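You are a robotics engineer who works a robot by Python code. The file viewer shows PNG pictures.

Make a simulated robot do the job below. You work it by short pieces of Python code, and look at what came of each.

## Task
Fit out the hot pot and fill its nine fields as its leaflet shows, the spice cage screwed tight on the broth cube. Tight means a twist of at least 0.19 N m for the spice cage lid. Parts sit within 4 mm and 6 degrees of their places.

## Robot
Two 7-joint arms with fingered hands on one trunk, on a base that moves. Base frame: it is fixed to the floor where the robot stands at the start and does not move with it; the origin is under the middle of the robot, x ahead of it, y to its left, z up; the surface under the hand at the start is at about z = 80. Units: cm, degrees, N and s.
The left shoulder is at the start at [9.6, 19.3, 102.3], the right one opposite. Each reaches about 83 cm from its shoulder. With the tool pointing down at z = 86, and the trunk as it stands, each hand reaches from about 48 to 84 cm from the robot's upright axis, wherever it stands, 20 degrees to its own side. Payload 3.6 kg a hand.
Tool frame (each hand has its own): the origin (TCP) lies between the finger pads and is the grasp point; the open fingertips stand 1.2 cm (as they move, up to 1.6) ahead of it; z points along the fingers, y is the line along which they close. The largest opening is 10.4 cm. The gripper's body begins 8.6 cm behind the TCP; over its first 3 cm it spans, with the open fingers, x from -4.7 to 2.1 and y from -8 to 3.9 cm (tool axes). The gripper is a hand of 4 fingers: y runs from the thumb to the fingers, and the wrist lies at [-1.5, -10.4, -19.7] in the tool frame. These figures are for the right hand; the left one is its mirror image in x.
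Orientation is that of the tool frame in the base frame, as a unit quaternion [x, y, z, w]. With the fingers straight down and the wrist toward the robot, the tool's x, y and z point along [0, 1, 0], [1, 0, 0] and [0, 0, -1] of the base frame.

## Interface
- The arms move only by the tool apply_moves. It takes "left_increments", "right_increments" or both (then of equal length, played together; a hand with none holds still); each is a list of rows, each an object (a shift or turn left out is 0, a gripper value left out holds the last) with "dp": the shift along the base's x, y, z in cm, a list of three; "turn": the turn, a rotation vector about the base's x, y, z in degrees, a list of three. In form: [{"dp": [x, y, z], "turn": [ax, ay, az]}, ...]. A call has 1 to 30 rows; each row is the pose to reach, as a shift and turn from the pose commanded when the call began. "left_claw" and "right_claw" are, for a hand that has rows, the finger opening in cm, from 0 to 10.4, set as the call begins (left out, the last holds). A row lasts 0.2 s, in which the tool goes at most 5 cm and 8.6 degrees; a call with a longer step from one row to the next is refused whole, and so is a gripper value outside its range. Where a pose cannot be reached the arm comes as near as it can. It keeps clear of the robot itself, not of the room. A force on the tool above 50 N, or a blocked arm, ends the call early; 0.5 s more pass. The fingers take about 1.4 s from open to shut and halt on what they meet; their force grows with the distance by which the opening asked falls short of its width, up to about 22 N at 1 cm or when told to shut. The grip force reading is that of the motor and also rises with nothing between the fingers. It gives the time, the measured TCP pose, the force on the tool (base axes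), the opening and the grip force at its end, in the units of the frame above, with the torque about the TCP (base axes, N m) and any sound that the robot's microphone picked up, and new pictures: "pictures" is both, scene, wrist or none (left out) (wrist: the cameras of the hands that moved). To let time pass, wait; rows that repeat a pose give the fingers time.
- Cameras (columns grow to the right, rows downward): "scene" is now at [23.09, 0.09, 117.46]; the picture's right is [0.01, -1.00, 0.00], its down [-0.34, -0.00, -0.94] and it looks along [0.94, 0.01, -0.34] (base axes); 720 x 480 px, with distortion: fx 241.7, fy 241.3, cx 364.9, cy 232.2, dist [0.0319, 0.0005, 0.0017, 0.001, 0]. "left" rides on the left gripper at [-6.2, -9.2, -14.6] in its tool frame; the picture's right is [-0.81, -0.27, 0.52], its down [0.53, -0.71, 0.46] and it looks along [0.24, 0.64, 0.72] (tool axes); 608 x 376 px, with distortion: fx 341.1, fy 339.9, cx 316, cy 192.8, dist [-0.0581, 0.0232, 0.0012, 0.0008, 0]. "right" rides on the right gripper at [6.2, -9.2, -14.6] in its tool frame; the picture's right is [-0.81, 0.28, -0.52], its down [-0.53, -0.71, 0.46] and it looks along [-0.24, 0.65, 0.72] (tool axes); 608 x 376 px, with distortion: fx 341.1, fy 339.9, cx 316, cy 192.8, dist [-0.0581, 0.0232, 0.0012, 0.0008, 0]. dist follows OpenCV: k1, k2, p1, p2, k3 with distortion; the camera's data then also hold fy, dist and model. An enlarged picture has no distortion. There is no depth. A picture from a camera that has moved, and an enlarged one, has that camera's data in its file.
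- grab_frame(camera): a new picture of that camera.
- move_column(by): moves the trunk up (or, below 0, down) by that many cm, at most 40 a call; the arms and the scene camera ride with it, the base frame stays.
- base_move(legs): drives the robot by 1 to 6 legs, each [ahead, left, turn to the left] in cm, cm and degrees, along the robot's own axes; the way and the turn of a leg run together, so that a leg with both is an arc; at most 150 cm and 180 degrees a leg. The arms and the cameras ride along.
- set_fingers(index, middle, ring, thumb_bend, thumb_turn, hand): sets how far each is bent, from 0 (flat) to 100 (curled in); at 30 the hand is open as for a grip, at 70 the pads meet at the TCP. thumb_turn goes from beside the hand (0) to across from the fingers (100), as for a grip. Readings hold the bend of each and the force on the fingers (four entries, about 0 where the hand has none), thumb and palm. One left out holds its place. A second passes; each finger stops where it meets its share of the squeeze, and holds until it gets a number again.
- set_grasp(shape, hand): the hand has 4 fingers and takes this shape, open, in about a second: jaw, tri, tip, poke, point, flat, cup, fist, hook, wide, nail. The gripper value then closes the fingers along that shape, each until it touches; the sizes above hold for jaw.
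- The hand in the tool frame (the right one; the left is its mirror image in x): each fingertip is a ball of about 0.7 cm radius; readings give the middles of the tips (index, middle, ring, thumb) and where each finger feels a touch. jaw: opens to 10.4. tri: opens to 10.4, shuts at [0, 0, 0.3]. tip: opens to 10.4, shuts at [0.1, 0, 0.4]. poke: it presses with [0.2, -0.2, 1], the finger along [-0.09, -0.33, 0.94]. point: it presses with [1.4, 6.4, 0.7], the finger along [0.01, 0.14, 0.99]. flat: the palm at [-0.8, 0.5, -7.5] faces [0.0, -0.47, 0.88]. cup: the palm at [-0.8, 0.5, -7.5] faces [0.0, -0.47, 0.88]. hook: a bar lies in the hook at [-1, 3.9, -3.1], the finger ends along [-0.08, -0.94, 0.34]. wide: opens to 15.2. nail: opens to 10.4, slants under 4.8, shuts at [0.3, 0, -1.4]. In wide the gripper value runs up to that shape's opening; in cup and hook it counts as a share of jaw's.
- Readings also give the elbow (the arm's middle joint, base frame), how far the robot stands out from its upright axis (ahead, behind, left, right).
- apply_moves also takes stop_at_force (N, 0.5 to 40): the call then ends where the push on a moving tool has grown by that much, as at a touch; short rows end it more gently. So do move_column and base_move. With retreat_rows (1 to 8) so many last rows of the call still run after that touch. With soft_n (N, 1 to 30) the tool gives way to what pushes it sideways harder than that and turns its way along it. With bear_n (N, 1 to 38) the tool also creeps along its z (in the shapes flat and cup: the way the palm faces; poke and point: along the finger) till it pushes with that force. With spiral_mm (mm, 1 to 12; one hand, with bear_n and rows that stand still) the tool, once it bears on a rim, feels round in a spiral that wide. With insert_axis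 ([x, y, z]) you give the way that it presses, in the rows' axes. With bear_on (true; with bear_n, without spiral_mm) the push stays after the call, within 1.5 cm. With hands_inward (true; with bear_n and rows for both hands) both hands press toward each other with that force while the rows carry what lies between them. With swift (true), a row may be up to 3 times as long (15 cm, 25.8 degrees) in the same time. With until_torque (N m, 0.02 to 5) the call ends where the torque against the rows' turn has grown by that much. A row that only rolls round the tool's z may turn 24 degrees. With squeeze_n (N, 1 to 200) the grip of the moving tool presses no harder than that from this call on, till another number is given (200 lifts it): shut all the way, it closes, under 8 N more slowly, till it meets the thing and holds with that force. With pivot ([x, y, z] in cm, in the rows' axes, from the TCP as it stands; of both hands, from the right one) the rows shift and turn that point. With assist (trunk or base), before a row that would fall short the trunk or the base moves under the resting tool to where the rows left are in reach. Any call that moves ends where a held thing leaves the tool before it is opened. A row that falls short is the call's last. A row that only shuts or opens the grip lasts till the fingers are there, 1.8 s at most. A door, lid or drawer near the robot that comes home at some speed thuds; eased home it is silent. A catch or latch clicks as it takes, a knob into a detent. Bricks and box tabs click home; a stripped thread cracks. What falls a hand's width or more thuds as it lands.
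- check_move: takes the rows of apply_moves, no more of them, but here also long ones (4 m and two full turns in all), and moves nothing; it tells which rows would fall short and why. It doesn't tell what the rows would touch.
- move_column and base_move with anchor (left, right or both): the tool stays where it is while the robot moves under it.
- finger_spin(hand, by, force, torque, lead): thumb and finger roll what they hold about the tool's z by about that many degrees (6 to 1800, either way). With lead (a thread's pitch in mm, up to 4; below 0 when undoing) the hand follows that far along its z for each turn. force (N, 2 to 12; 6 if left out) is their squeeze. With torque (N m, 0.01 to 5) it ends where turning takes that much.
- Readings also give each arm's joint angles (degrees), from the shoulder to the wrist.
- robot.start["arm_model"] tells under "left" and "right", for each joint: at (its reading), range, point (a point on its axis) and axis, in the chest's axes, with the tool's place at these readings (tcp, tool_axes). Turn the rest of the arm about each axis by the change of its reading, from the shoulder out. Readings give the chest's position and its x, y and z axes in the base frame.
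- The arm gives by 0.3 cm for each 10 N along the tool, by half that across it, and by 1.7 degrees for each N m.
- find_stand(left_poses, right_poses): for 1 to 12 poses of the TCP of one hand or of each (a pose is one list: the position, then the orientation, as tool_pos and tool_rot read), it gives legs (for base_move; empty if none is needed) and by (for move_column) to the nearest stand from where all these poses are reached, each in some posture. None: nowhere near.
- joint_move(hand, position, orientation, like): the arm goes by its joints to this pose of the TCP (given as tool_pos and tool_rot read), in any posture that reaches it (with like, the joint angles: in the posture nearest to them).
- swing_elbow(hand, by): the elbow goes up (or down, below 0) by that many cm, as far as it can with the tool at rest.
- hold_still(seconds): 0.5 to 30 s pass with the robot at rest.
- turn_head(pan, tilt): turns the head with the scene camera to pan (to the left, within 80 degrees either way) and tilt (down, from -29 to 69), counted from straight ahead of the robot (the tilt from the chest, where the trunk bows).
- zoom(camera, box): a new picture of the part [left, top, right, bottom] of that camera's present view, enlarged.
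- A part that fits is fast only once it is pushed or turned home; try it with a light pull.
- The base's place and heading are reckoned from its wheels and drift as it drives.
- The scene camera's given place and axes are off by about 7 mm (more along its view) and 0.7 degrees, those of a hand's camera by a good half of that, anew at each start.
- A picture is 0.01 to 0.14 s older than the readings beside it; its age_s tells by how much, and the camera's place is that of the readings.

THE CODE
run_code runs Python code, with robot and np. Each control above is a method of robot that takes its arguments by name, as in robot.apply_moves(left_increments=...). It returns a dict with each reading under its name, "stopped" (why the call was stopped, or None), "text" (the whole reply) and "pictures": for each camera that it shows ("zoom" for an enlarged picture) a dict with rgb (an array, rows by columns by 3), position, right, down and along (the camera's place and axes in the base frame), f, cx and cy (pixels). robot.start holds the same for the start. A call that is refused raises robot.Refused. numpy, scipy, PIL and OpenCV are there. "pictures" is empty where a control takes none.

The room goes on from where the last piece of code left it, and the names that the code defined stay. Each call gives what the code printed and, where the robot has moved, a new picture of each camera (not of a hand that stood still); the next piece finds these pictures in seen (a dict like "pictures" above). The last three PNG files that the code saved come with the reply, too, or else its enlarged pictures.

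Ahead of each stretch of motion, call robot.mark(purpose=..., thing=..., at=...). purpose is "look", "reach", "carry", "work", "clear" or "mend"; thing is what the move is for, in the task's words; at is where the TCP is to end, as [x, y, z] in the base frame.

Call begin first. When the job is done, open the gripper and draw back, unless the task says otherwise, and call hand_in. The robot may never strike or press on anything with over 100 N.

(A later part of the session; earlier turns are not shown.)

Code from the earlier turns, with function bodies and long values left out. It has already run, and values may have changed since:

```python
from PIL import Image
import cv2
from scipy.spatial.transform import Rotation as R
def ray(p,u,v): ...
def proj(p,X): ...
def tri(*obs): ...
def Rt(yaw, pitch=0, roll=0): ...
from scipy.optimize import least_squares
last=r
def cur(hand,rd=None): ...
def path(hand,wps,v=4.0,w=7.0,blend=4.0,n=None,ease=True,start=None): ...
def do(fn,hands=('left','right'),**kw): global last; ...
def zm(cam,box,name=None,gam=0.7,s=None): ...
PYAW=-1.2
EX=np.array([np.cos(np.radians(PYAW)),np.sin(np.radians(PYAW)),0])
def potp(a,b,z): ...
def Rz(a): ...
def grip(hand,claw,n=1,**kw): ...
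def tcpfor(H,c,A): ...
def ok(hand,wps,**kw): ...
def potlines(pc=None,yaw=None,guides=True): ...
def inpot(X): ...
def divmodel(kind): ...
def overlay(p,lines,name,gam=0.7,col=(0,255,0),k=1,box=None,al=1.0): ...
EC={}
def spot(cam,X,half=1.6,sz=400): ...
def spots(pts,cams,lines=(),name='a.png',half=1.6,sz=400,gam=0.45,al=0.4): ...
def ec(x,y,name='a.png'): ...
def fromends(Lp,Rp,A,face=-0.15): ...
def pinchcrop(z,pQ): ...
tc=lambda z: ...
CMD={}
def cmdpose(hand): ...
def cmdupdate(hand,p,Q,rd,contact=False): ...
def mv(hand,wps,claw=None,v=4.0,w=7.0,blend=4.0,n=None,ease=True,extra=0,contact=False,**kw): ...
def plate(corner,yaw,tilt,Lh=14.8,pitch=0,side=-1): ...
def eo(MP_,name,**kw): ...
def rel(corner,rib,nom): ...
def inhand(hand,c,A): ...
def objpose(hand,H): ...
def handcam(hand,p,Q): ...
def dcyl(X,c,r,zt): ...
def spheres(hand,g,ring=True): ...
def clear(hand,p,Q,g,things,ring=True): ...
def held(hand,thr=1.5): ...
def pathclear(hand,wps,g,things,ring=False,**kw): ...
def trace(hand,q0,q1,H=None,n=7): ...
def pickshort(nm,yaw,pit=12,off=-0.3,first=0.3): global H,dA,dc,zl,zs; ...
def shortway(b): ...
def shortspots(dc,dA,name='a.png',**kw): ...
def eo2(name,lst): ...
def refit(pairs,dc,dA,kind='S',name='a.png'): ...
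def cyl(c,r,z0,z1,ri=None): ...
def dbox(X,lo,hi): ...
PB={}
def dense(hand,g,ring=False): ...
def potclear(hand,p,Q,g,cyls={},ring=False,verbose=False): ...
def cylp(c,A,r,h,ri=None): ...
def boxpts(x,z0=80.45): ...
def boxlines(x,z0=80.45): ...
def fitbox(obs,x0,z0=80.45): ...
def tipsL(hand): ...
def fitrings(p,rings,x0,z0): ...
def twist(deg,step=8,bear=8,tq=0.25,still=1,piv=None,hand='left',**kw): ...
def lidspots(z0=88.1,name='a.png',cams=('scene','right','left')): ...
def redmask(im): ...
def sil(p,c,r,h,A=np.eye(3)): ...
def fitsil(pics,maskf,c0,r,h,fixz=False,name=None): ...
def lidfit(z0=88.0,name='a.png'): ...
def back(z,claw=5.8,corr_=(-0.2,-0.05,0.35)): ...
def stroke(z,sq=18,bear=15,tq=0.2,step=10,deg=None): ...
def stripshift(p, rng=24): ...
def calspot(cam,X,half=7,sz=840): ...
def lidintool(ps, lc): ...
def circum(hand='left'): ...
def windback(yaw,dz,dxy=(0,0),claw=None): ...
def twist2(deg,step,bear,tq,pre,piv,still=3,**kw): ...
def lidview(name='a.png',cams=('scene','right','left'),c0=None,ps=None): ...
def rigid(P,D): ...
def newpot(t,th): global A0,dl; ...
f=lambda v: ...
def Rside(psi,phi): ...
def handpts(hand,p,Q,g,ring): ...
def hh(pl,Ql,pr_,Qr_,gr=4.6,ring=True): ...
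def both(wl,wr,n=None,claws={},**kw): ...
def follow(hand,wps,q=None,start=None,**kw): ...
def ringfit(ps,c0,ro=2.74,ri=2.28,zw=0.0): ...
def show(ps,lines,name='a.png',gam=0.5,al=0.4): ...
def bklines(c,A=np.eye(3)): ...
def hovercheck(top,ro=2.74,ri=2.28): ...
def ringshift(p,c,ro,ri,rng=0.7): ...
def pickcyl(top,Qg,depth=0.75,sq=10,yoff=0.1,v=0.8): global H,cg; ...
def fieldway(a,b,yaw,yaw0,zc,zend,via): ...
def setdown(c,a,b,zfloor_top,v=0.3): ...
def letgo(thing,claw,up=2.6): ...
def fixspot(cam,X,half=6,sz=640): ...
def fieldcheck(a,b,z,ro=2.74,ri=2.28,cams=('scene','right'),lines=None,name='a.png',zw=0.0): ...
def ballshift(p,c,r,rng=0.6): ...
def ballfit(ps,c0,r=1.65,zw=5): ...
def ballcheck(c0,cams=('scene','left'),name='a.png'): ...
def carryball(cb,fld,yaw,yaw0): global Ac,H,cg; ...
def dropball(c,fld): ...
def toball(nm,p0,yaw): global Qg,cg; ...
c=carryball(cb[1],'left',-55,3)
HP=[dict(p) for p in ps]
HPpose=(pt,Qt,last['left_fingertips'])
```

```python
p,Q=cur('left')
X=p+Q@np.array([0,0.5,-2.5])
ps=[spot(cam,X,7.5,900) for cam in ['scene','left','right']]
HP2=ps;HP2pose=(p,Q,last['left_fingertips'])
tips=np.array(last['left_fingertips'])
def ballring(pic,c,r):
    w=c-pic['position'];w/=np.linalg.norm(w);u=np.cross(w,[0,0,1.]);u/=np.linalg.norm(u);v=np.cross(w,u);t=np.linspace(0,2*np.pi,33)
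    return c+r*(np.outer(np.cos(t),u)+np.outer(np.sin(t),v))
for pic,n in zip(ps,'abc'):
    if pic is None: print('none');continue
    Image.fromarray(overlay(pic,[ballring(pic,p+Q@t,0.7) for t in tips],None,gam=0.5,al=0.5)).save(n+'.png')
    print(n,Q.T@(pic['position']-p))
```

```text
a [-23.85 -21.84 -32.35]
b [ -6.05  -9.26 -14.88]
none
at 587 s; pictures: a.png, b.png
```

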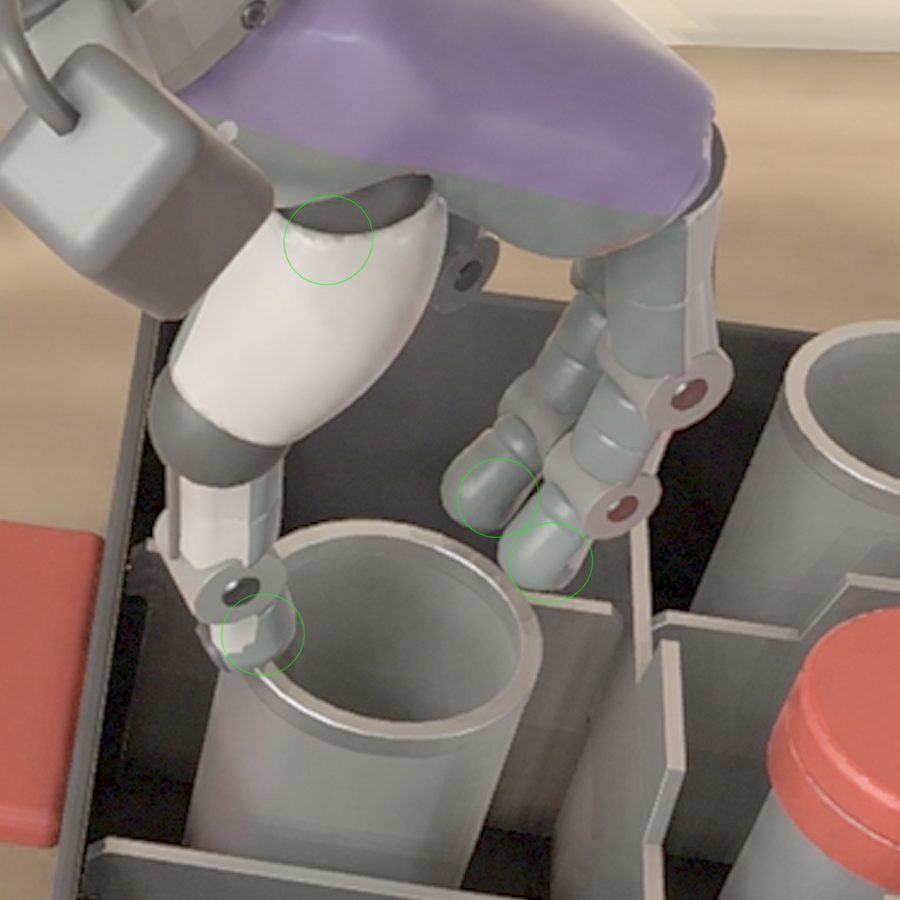

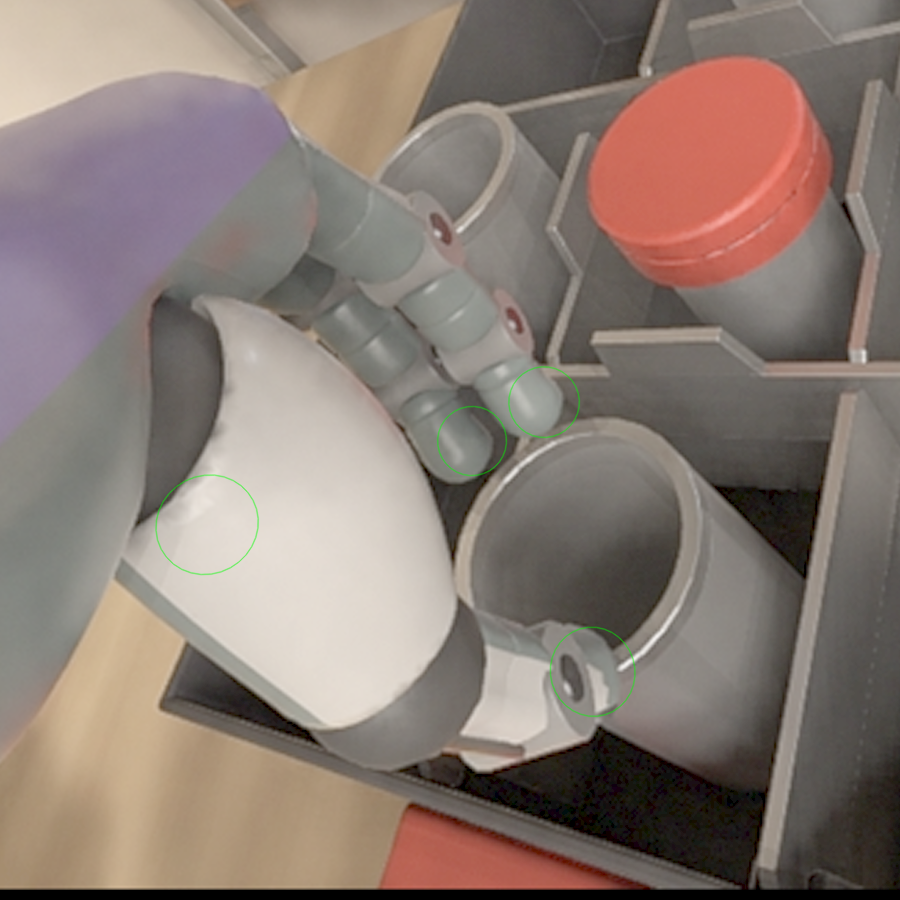

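```python
def totool(X,pose): return pose[1].T@(X-pose[0])
for nm,pics,pose,obs in [('now',HP2,HP2pose,{'PIP':((689,392),(440,229)),'DIP':((622,508),(513,320)),'IP':((240,592),(571,678))}),('old',HP,HPpose,{'PIP':((644,455),(413,250)),'DIP':((577,562),(498,357)),'IP':((268,620),(545,703))})]:
    for k,(a,b) in obs.items():
        X,r=tri((pics[0],*a),(pics[1],*b));print(nm,k,np.round(totool(X,pose),2),np.round(r,2))
        for xx in ([-1.4,-1.7] if k!='IP' else [-0.75,-0.95]):
            o_=[]
            for pic,uv in zip(pics,(a,b)):
                o,w=ray(pic,*uv);o=totool(o,pose);w=pose[1].T@w;o_.append(np.round(o+w*(xx-o[0])/w[0],2))
            print('    ',o_)
```

```text
now PIP [-1.65  3.73 -3.73] [0.05 0.05]
     [array([-1.4 ,  4.02, -3.34]), array([-1.4 ,  4.44, -3.19])]
     [array([-1.7 ,  3.67, -3.73]), array([-1.7 ,  3.56, -3.94])]
now DIP [-1.45  3.27 -1.19] [0.08 0.08]
     [array([-1.4 ,  3.29, -1.04]), array([-1.4 ,  3.41, -1.16])]
     [array([-1.7 ,  2.95, -1.46]), array([-1.7 ,  2.59, -2.04])]
now IP [-0.3  -3.55 -1.41] [0.07 0.07]
     [array([-0.75, -3.98, -2.03]), array([-0.75, -3.91, -2.41])]
     [array([-0.95, -4.14, -2.29]), array([-0.95, -4.11, -2.88])]
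old PIP [-1.91  3.15 -3.75] [0.02 0.02]
     [array([-1.4 ,  3.73, -3.07]), array([-1.4 ,  4.61, -2.49])]
     [array([-1.7 ,  3.39, -3.45]), array([-1.7 ,  3.75, -3.24])]
old DIP [-1.76  2.47 -1.37] [0.03 0.03]
     [array([-1.4 ,  2.86, -0.85]), array([-1.4 ,  3.44, -0.32])]
     [array([-1.7 ,  2.53, -1.25]), array([-1.7 ,  2.65, -1.2 ])]
old IP [-0.83 -3.5  -1.93] [0.09 0.09]
     [array([-0.75, -3.55, -1.86]), array([-0.75, -3.3 , -1.69])]
     [array([-0.95, -3.7 , -2.11]), array([-0.95, -3.52, -2.17])]
at 587 s; pictures: none, as the robot has not moved
```

```python
spots([[59.5,24,82.3],[67.34,17.88,82.5]],['scene'],name='a.png',half=4,sz=700,gam=0.9)
T1s=EC['a.png'][(0,0)];C1s=EC['a.png'][(1,0)]
print(T1s['position'])
```

```text
[ 32.47  -1.59 121.94]
at 589 s; pictures: a.png
```

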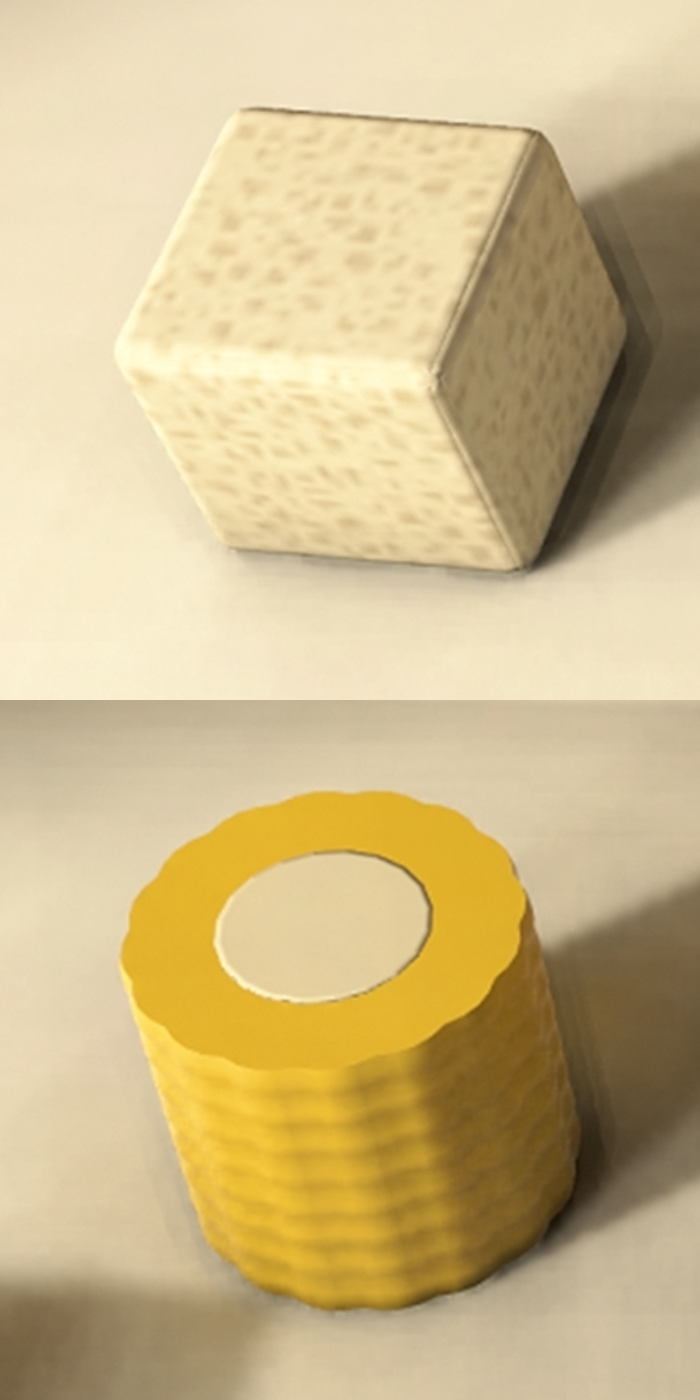

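```python
T1=fitbox([(T1s,4,(108,362)),(T1s,5,(436,380)),(T1s,6,(543,128)),(T1s,7,(237,104)),(T1s,0,(224,552)),(T1s,1,(530,576)),(T1s,2,(633,330))],[59.5,24,0,3.65,3.65])
Image.fromarray(overlay(T1s,boxlines(T1),None,gam=0.9,al=0.5)).save('a.png')
via=(np.array([61,18,95.]),Rt(-38,4))
for yaw in (0,-90):
    print('pick',yaw,robot.check_move(left_increments=path('left',[via,(np.array([T1[0],T1[1],90]),Rt(T1[2]+yaw,0)),(np.array([T1[0],T1[1],84]),None)]))['text'].split('\n')[0])
for (a,b) in [(8.05,10.05),(-8.05,-10.05),(8.05,-10.05),(-8.05,10.05)]:
    print(a,b,[(yaw,ok('left',[(potp(a,b,95),Rt(yaw,0)),(potp(a,b,84),None)])) for yaw in (-50,-65,-80,-91.5,-105,-115,-125)])
```

```text
[59.68 23.69  4.59  3.65  3.67] res 1.2
pick 0 every row is in reach
pick -90 every row is in reach
8.05 10.05 [(-50, 'OK'), (-65, 'OK'), (-80, 'OK'), (-91.5, 'OK'), (-105, 'OK'), (-115, 'OK'), (-125, ': rorow 12: the arm is stre')]
-8.05 -10.05 [(-50, 'OK'), (-65, 'OK'), (-80, 'OK'), (-91.5, 'OK'), (-105, 'OK'), (-115, 'OK'), (-125, 'OK')]
8.05 -10.05 [(-50, 'OK'), (-65, 'OK'), (-80, ': rorow 8: the arm would me'), (-91.5, ': rorow 7: joint 2 at its e'), (-105, ': rorow 7: the arm is stret'), (-115, ': rorow 8: joint 2 at its e'), (-125, ': rorow 9: the arm is stret')]
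-8.05 10.05 [(-50, 'OK'), (-65, 'OK'), (-80, 'OK'), (-91.5, 'OK'), (-105, 'OK'), (-115, 'OK'), (-125, 'OK')]
at 594 s; pictures: scene, a.png
```

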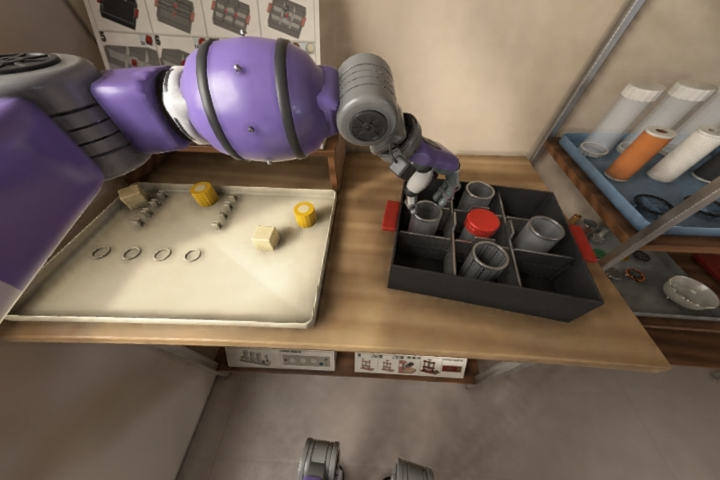

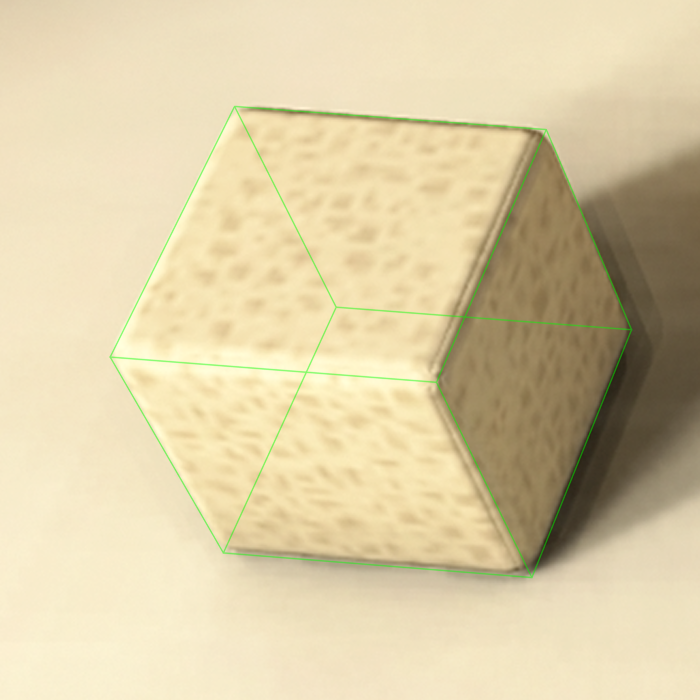

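```python
p,Q=cmdpose('left')
Qg=Rt(T1[2]-90,-2,5)
pre=np.array([T1[0],T1[1],88.0])
wps=[(p+[0,0,3.2],None),(np.array([61.5,14,94.]),Rt(-75,0,3)),(pre+[0,0,2.5],Qg),(pre,Qg)]
print(ok('left',wps+[(pre-[0,0,4],None)]))
if ok('left',wps)=='OK':
    robot.mark(purpose='reach',thing='tofu cube',at=[T1[0],T1[1],84.05])
    mv('left',wps,v=3.6,blend=3)
    do(robot.set_grasp,('left',),shape='tip',hand='left');print(last['left_fingertips'],last['left_bend'])
    spots([[T1[0],T1[1],82.5]],['scene','left'],boxlines(T1),name='a.png',half=4,sz=700,gam=0.9)
```

```text
OK
t 598.8 stopped: None
left [59.56 23.81 87.97] ypr [-85.43   2.1    5.02] F [-0.4, 1.2, -0.7] T [0.0, 0.01, -0.01] gap 3.83 grip 0.0 ff [0.0, 0.0, 0.0, 0.0, 0.0, 0.1] q [110.  77. -82. 108. 114. -64. -63.] elb [32.29, 45.8, 109.67]
  > left joints allow a turn about the tool's z of: [150.0, -190.0]
  err [-0.12  0.12 -0.03] [ 0.1  -0.01 -0.02]
t 599.7 stopped: None
left [59.59 23.94 88.13] ypr [-85.32   2.09   5.02] F [0.5, -0.4, -0.1] T [-0.02, 0.0, 0.01] gap 9.67 grip 0.1 ff [0.0, 0.0, 0.0, 0.0, 0.0, 0.1] q [110.  77. -82. 108. 114. -64. -63.] elb [32.25, 45.82, 109.86]
[[0.01, 5.74, 0.34], [0.95, -0.41, -4.61], [2.52, -0.68, -5.57], [-0.06, -5.91, 0.24]] [31.0, 92.0, 95.0, 34.0, 98.0]
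at 600 s; pictures: scene, left, a.png
```

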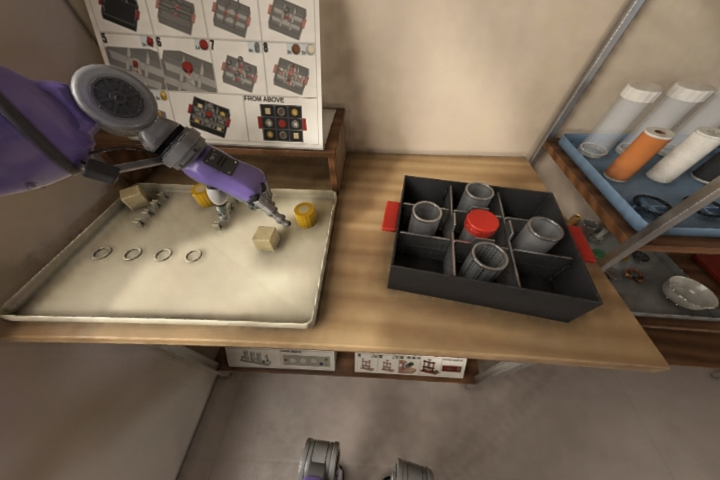

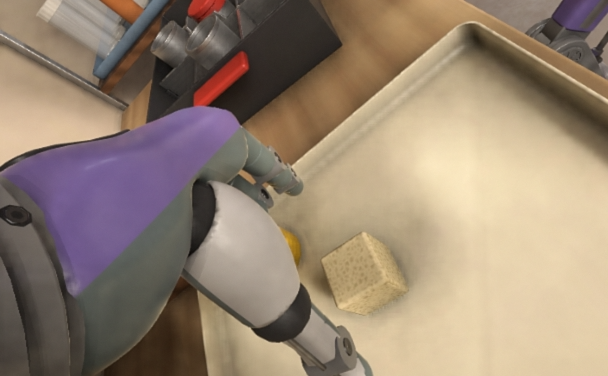

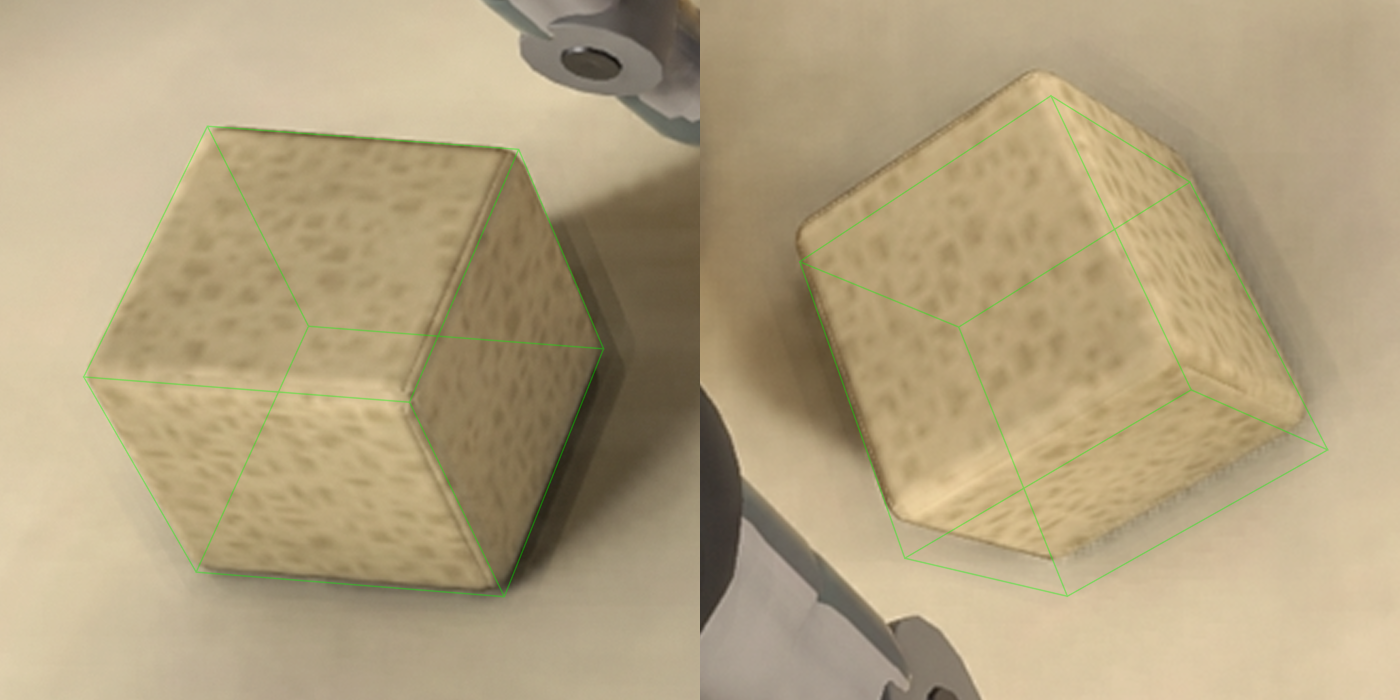

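```python
T1l=EC['a.png'][(0,1)]
obs=[(T1l,7,(191,518)),(T1l,4,(487,364)),(T1l,5,(341,65)),(T1l,6,(91,228)),(T1l,3,(355,563)),(T1l,0,(613,421)),(T1l,1,(486,155))]
T1b=fitbox(obs,T1)
def fitbox2(obs,x0,w=3.65,h=3.65):
    f=lambda x:np.concatenate([(proj(p,boxpts([x[0],x[1],x[2],w,h],x[3])[k])[0]-uv)/p['f']*1000 for p,k,uv in obs])
    s=least_squares(f,[*x0[:3],80.45]);print(np.round(s.x,2),'res',np.round(np.abs(s.fun).max(),1));return s.x
fitbox2(obs,T1)
p,Q=cur('left');tips=np.array(last['left_fingertips'])
ims=[]
for t in (tips[0],tips[3]):
    o=spot('scene',p+Q@t,2,500);ims.append(overlay(o,[ballring(o,p+Q@t,0.7)],None,gam=0.6,al=0.6))
Image.fromarray(np.hstack(ims+[cv2.resize(overlay(T1l,boxlines(T1b),None,gam=0.9,al=0.5),(500,500))])).save('a.png')
```

```text
[59.66 23.31  3.42  3.68  3.66] res 3.8
[59.61 23.37  3.42 80.59] res 4.0
at 603 s; pictures: a.png
```

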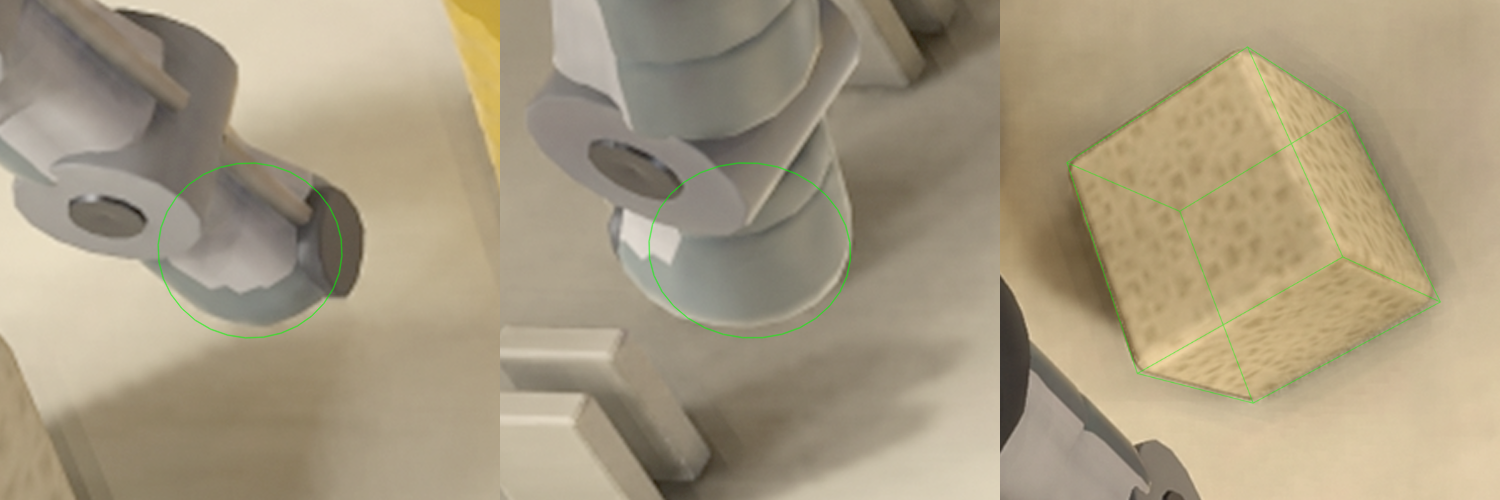

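```python
zm('scene',[180,85,320,155],'b.png',gam=0.9)
Qg=Rt(4.0-90,-2,5)
top=np.array([59.63,23.45,84.11])
cg=top+[0,0,-0.15]
CMD.pop('left',None)
mv('left',[(cg+[0,0,1.6],Qg),(cg,Qg)],claw=5.0,v=1.0,blend=0.5)
grip('left',0,2,squeeze_n=5)
if not held('left',3): grip('left',0,1)
print(last['left_fingertips'])
spots([[T1[0],T1[1],83.5]],['scene','left'],boxlines(T1),name='a.png',half=4,sz=700,gam=0.9)
```

```text
t 606.8 stopped: None
left [59.78 23.16 83.7 ] ypr [-86.23   2.25   5.01] F [-0.8, -0.4, 0.3] T [0.0, -0.02, -0.02] gap 4.84 grip 0.0 ff [0.1, 0.0, 0.0, 0.0, 0.0, 0.0] q [105.  75. -84. 107. 112. -60. -66.] elb [32.93, 45.87, 108.82]
  > left joints allow a turn about the tool's z of: [150.0, -190.0]
  err [ 0.15 -0.29 -0.26] [ 0.25  0.01 -0.23]
t 608.5 stopped: None
left [59.77 23.17 83.71] ypr [-86.11   2.24   5.01] F [-0.3, 0.0, 0.6] T [0.03, -0.01, 0.02] gap 3.35 grip 5.0 ff [5.1, 0.1, 0.0, 0.0, 5.1, 0.0] q [105.  75. -84. 107. 112. -60. -66.] elb [32.93, 45.87, 108.82]
  > left_mean force: [-0.07, -0.09, 0.19]
  > left_touch: [[0.02, 1.77, 0.4], -, -, [-0.02, -2.0, 0.35]]
  > right_mean force: [0.03, -0.14, -0.03]
  > left joints allow a turn about the tool's z of: [150.0, -190.0]
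[[0.02, 2.25, 0.45], [0.9, -0.43, -5.34], [2.5, -0.69, -6.25], [-0.01, -2.57, 0.39]]
at 609 s; pictures: scene, left, b.png, a.png
```

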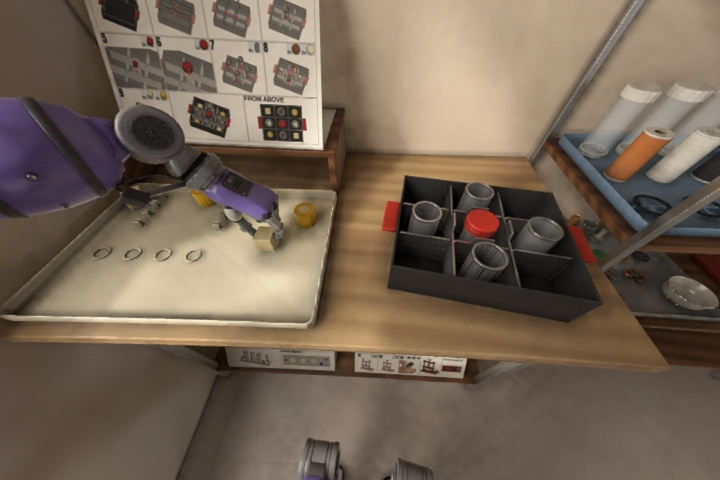

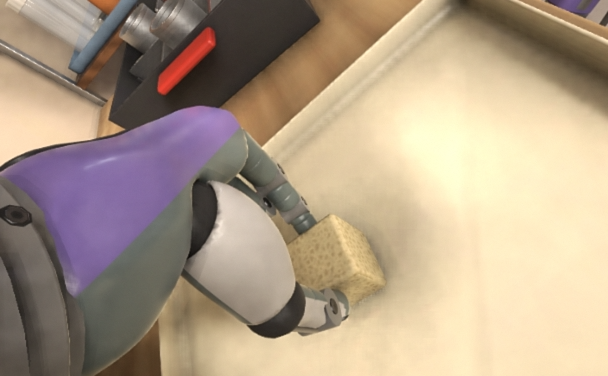

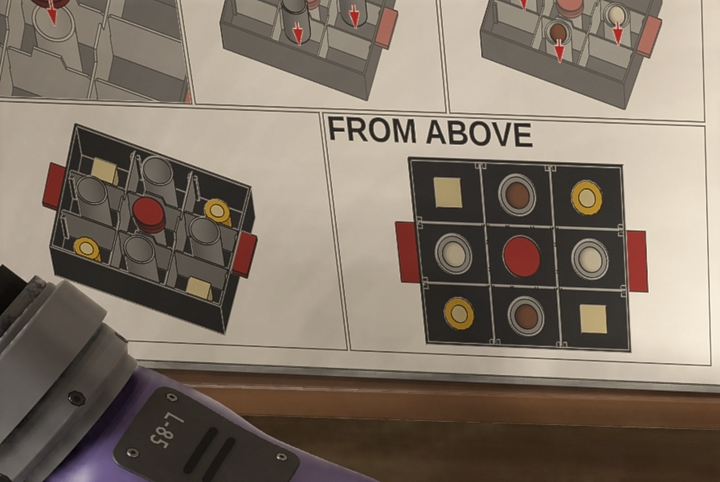

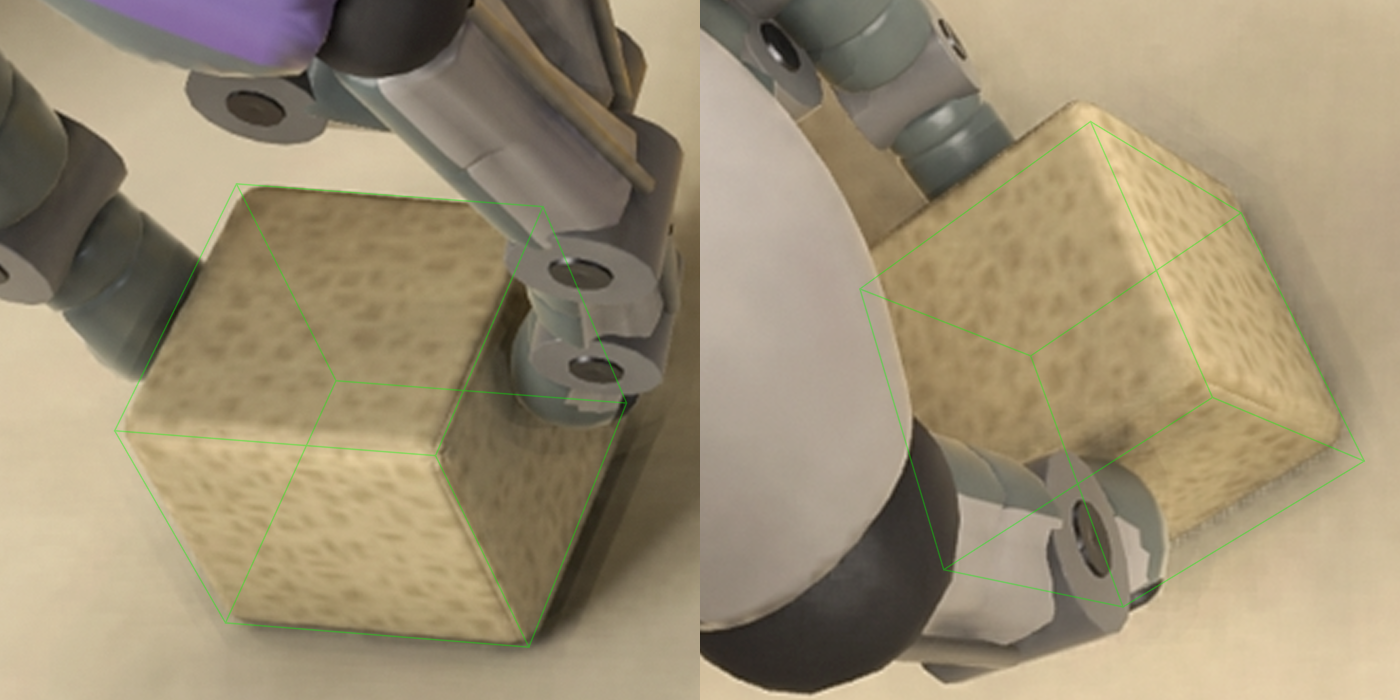

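```python
CMD.pop('left',None)
p,Q=cmdpose('left')
top=np.array([59.66,23.33,84.11])
H=inhand('left',top,Rz(4.2));print(H[0])
A=Rz(PYAW)
h1=tcpfor(H,potp(8.05,10.05,92.7),A)
wps=[(p+[0,0,4.5],None),(np.array([66,6.5,94.0]),h1[1]),(h1[0]+[-1.5,3.5,1.2],None),h1]
print(ok('left',wps+[tcpfor(H,potp(8.05,10.05,84.2),A)]))
if ok('left',wps)=='OK':
    robot.mark(purpose='carry',thing='tofu cube',at=list(tcpfor(H,potp(8.05,10.05,84.27),A)[0]))
    mv('left',wps,v=3.0,blend=3)
    c,A_=objpose('left',H)
    bx=[c[0],c[1],PYAW,3.65,3.65]
    spots([c+[0,0,-0.5]],['scene','left'],boxlines(bx,c[2]-3.65),name='a.png',half=6,sz=900,gam=0.7)
```

```text
[-0.06 -0.18 -0.4 ]
OK
t 614.9 stopped: None
left [74.29 -8.11 92.36] ypr [-91.97   2.15   5.12] F [0.1, -0.4, 0.9] T [0.01, -0.01, 0.01] gap 3.32 grip 4.9 ff [5.1, 0.0, 0.0, 0.0, 5.1, 0.1] q [120.  16. -85.  66. 107. -65. -47.] elb [53.62, 21.76, 111.0]
  > left_touch: [[0.01, 1.76, 0.4], -, -, [0.02, -1.95, 0.37]]
  > left joints allow a turn about the tool's z of: [30.0, -170.0]
  err [0.14 0.15 0.06] [-0.09 -0.11 -0.22]
at 615 s; pictures: scene, left, a.png
```

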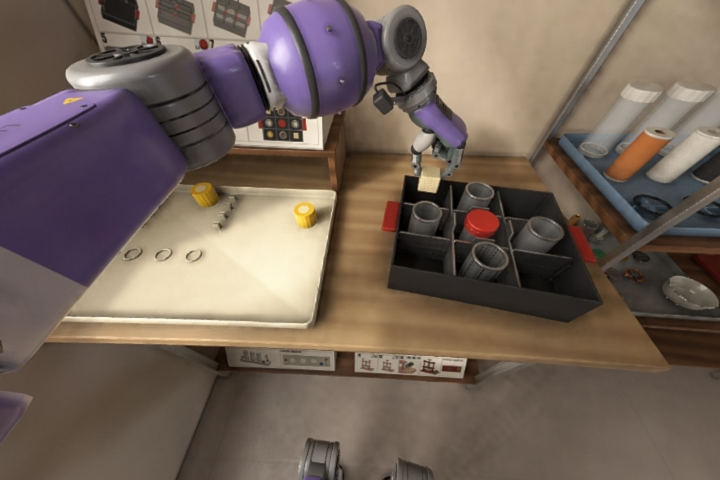

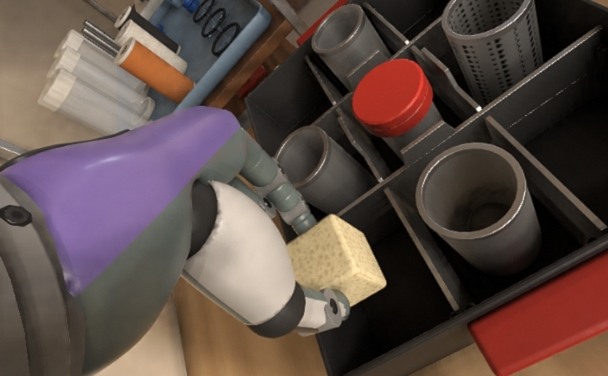

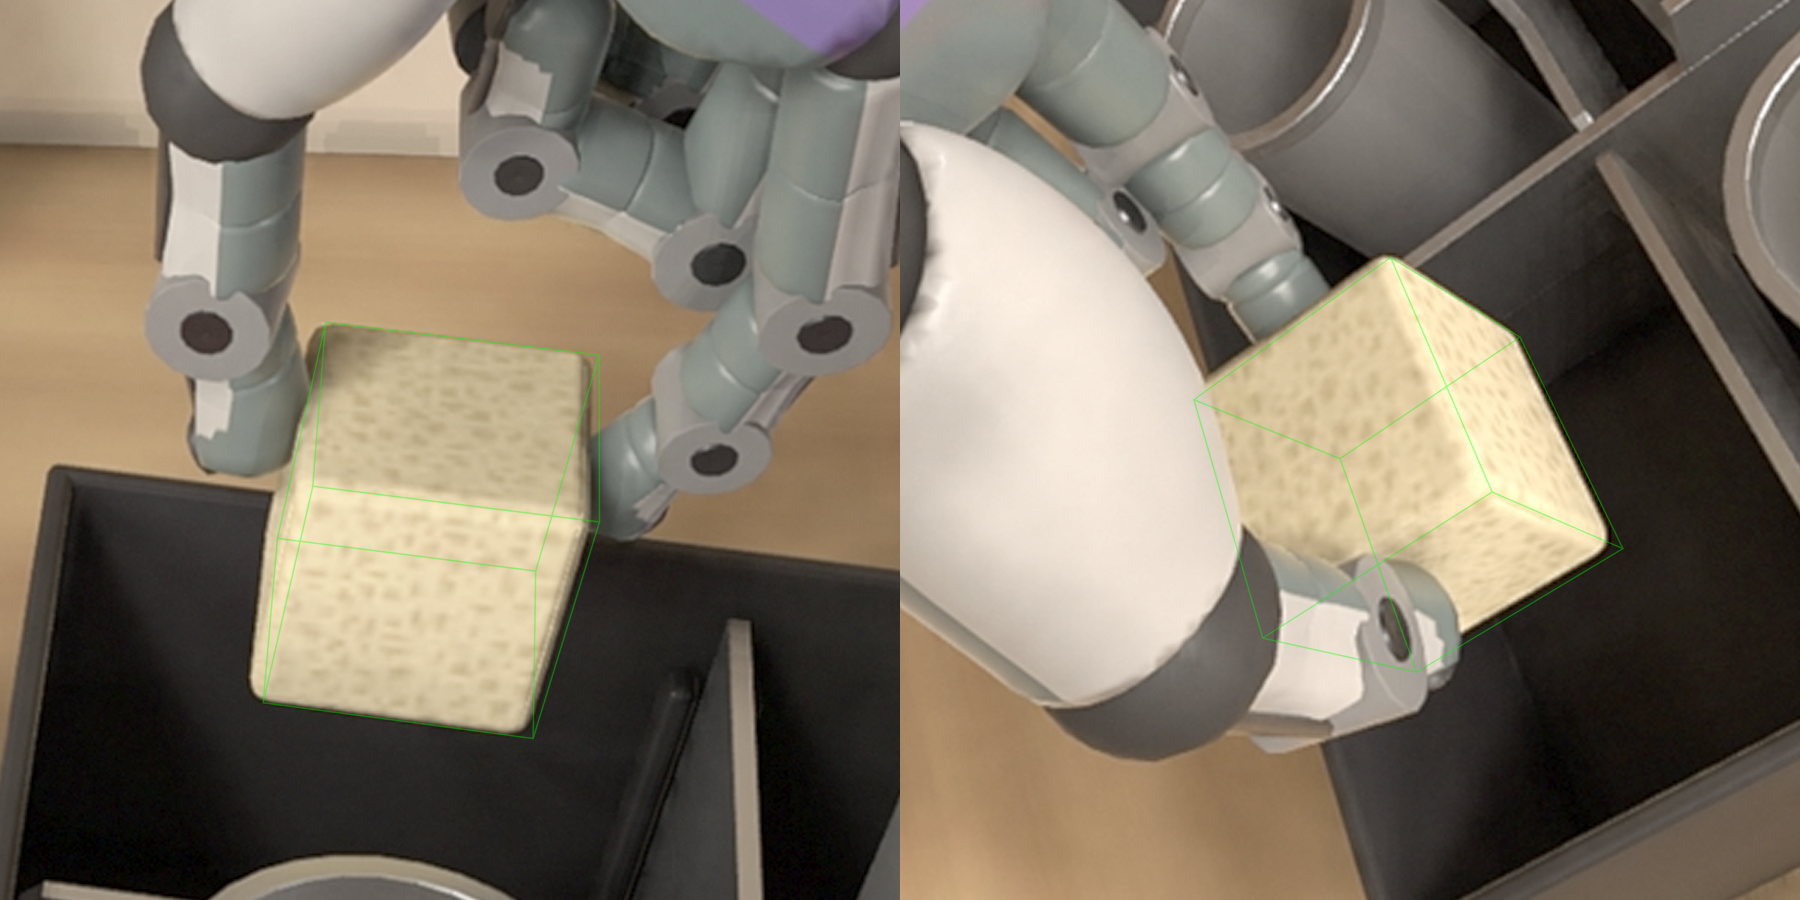

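```python
S_,L_=EC['a.png'][(0,0)],EC['a.png'][(0,1)]
p,Q=cur('left')
def onx(pic,uv,xx,pose):
    o,w=ray(pic,*uv);o=totool(o,pose);w=pose[1].T@w;return o+w*(xx-o[0])/w[0]
for n,uv,xx in [('IP c',(207,332),-0.8),('IP edge',(145,325),-0.8),('MCP edge',(141,70),0),('thumb back top',(156,160),0),('thumb back low',(155,255),0),('PIP c',(825,334),-0.8),('PIP edge',(890,335),-0.8),('DIP c',(714,459),-0.7),('DIP edge',(772,455),-0.7),('mid PIP c',(718,264),0.4),('mid DIP c',(519,175),0.3)]:
    X=onx(S_,uv,xx,(p,Q));print(n,np.round(X,2),'pot',np.round(inpot(p+Q@X)-[0,0,c[2]-84.27],2))
print('model',inpot(c))
# edge-based silhouette fit of the cube
def cubemask(pic):
    im=cv2.GaussianBlur(pic['rgb'].astype(np.float32),(0,0),2);return (im[...,0]>120)&(im[...,0]-im[...,2]>30)&(im[...,1]/im[...,0]>0.88)
Image.fromarray(np.hstack([cubemask(S_),cubemask(L_)]).astype(np.uint8)*255).save('b.png')
show([S_,L_],potlines() if callable(potlines) else potlines,'a.png',gam=0.45)
```

```text
IP c [-0.8  -3.62 -1.69] pot [ 7.37 13.6  85.64]
IP edge [-0.8  -4.42 -1.64] pot [ 7.38 14.4  85.63]
MCP edge [ 0.   -5.13 -4.84] pot [ 7.9  14.98 88.91]
thumb back top [ 0.   -4.71 -3.57] pot [ 8.01 14.61 87.63]
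thumb back low [ 0.   -4.46 -2.12] pot [ 8.13 14.41 86.18]
PIP c [-0.8   3.77 -3.14] pot [ 7.17  6.16 86.81]
PIP edge [-0.8   4.51 -3.27] pot [ 7.15  5.41 86.92]
DIP c [-0.7   3.1  -0.86] pot [ 7.48  6.91 84.58]
DIP edge [-0.7   3.78 -1.08] pot [ 7.45  6.23 84.77]
mid PIP c [ 0.4   2.48 -3.  ] pot [ 8.39  7.44 86.83]
mid DIP c [ 0.3  -0.26 -3.94] pot [ 8.23 10.15 87.85]
model [ 8.12 10.13 92.73]
at 615 s; pictures: b.png, a.png
```

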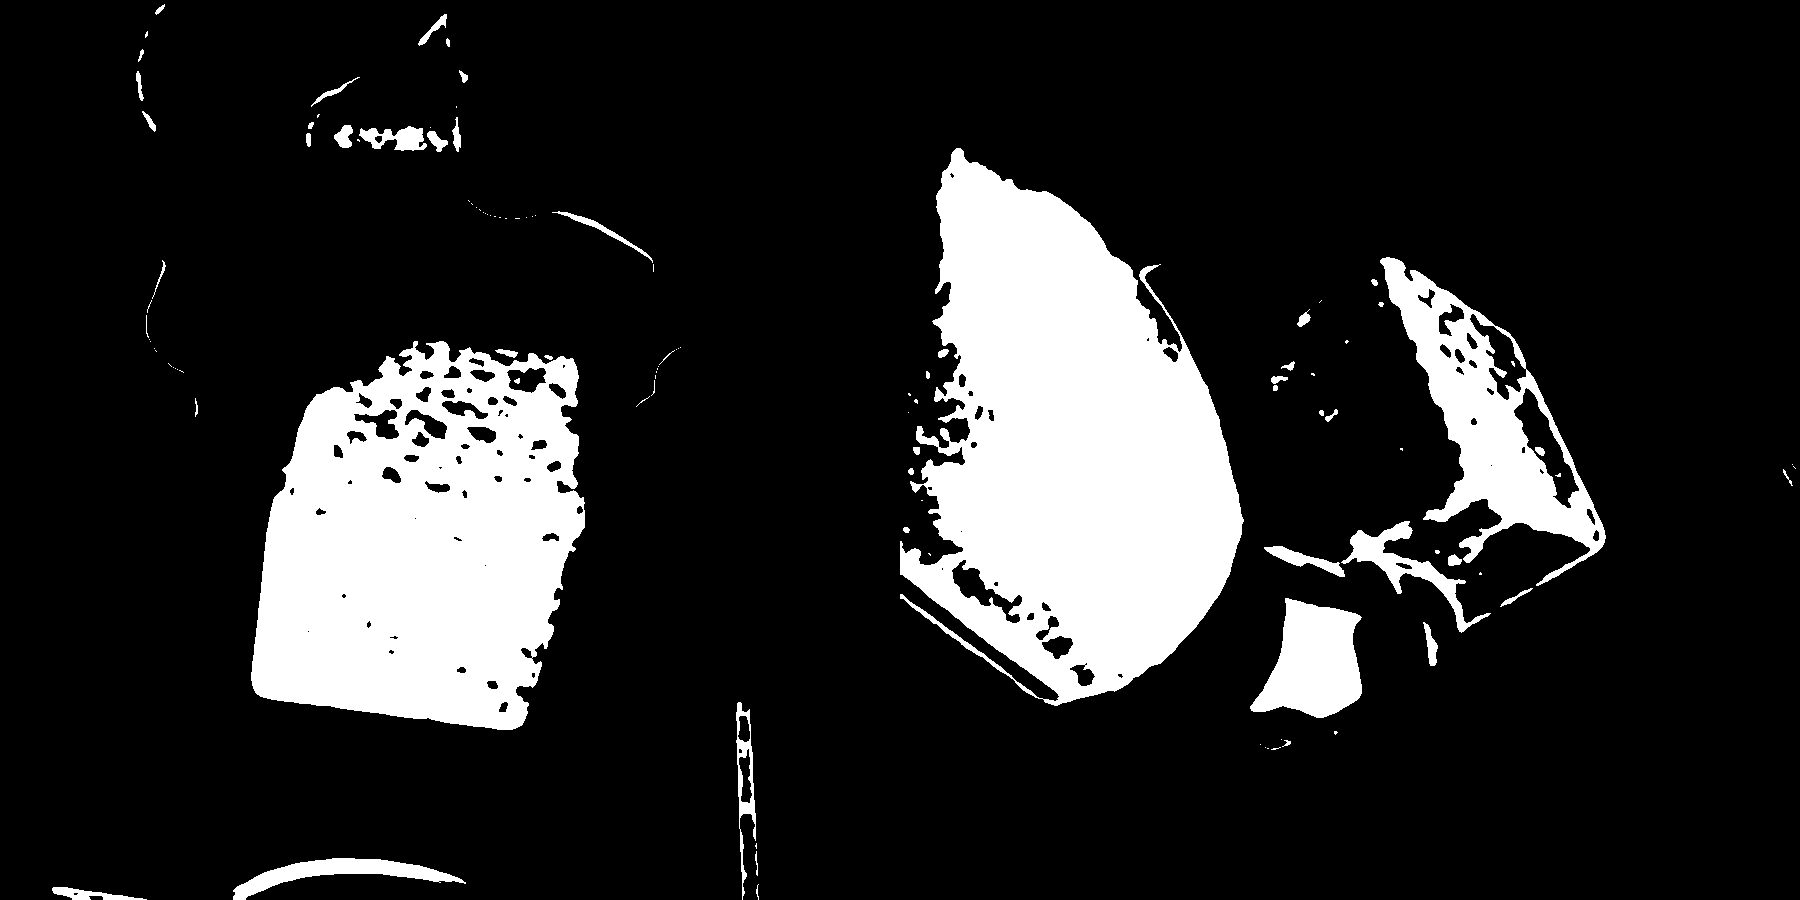

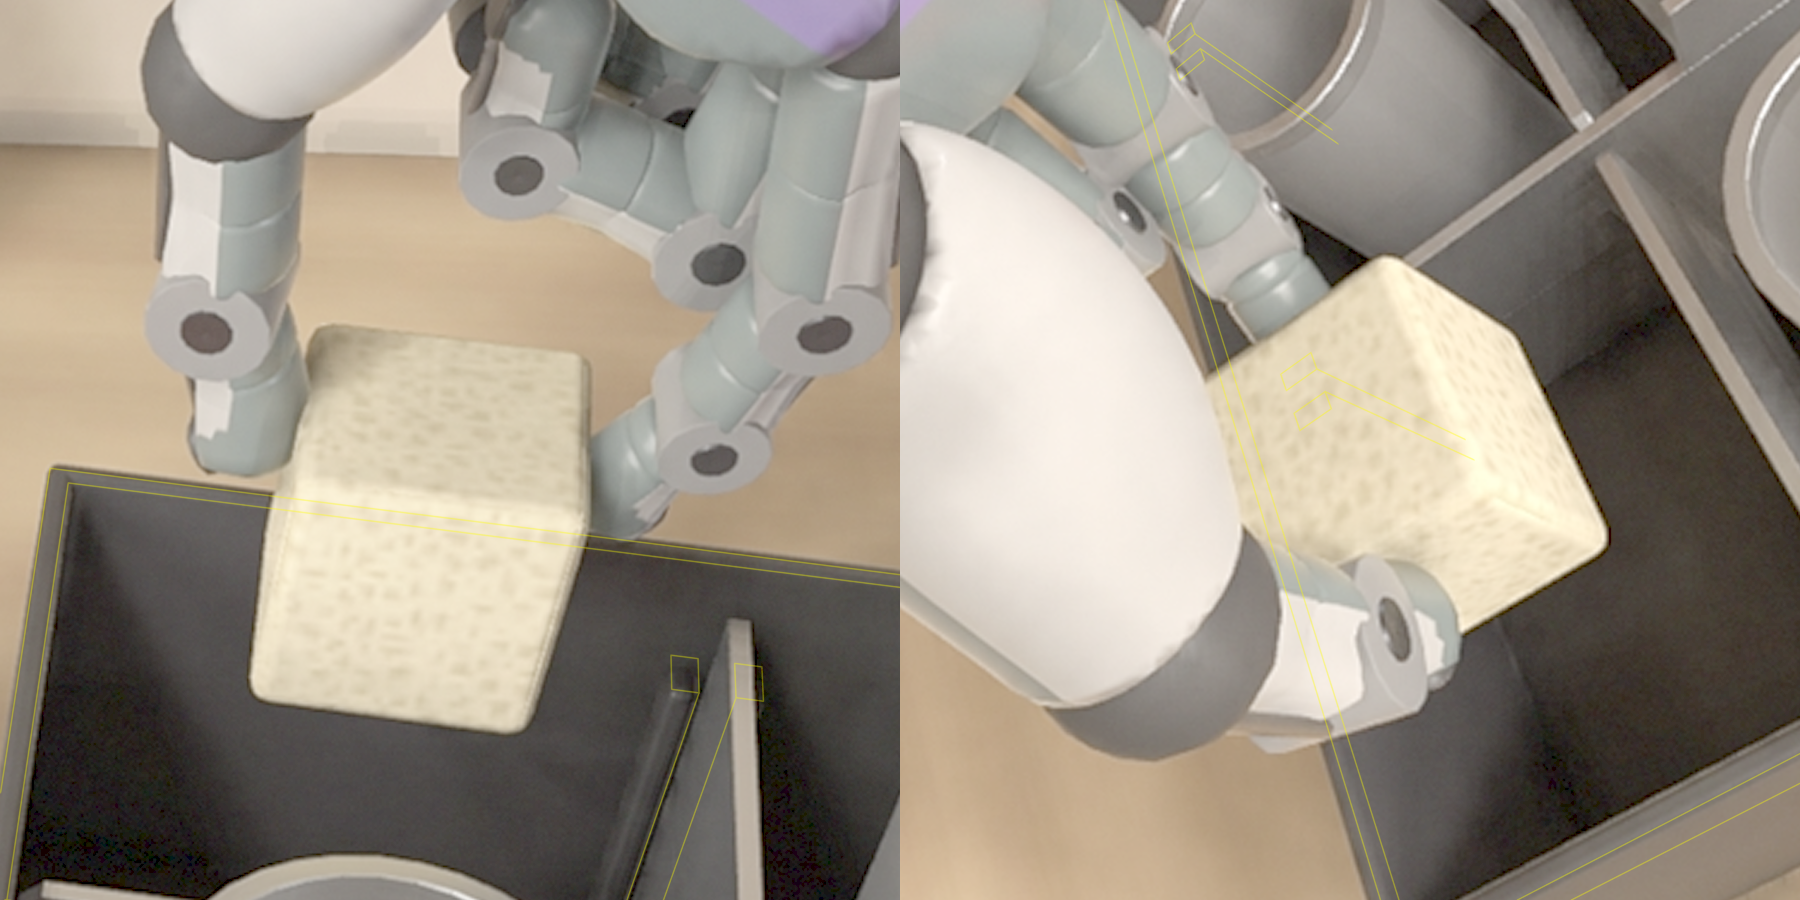

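```python
H=(H[0]+cur('left')[1].T@np.array([0,0.14,0]),H[1])
def tiltb(deg): return R.from_rotvec(-EX*np.radians(deg)).as_matrix()   # top toward +b
A=tiltb(1.5)@Rz(PYAW)
def topfor(a,b,zb,A,h): return potp(a,b,zb)+A@np.array([0,0,h])
w1=tcpfor(H,topfor(8.05,10.1,86.5,A,3.65),A);w2=tcpfor(H,topfor(8.05,10.1,82.3,A,3.65),A)
mv('left',[w1,w2],v=1.5,blend=1)
c,A_=objpose('left',H);print(inpot(c))
def boxA(c,A,w=3.65,h=3.65):
    V=(boxpts([0,0,0,w,h],-h))@A.T+c;return [V[[0,1,2,3,0]],V[[4,5,6,7,4]]]+[V[[i,i+4]] for i in range(4)]
PL=potlines() if callable(potlines) else potlines
spots([c+[0,0,1.5]],['scene','left'],boxA(c,A_)+list(PL),name='a.png',half=6.5,sz=900,gam=0.5)
```

```text
t 619.0 stopped: None
left [74.02 -8.21 85.64] ypr [-91.92   0.77   5.15] F [-0.8, -0.4, -1.3] T [0.0, 0.01, 0.03] gap 3.32 grip 4.7 ff [5.1, 0.0, 0.0, 0.1, 5.0, 0.0] q [113.  16. -86.  66. 106. -59. -51.] elb [53.25, 21.77, 106.55]
  > left_touch: [[0.05, 1.75, 0.3], -, -, [0.06, -1.93, 0.28]]
  > left joints allow a turn about the tool's z of: [30.0, -180.0]
  err [-0.14  0.05  0.08] [ 0.03 -0.13 -0.16]
[ 8.   10.21 85.98]
at 620 s; pictures: scene, left, a.png
```

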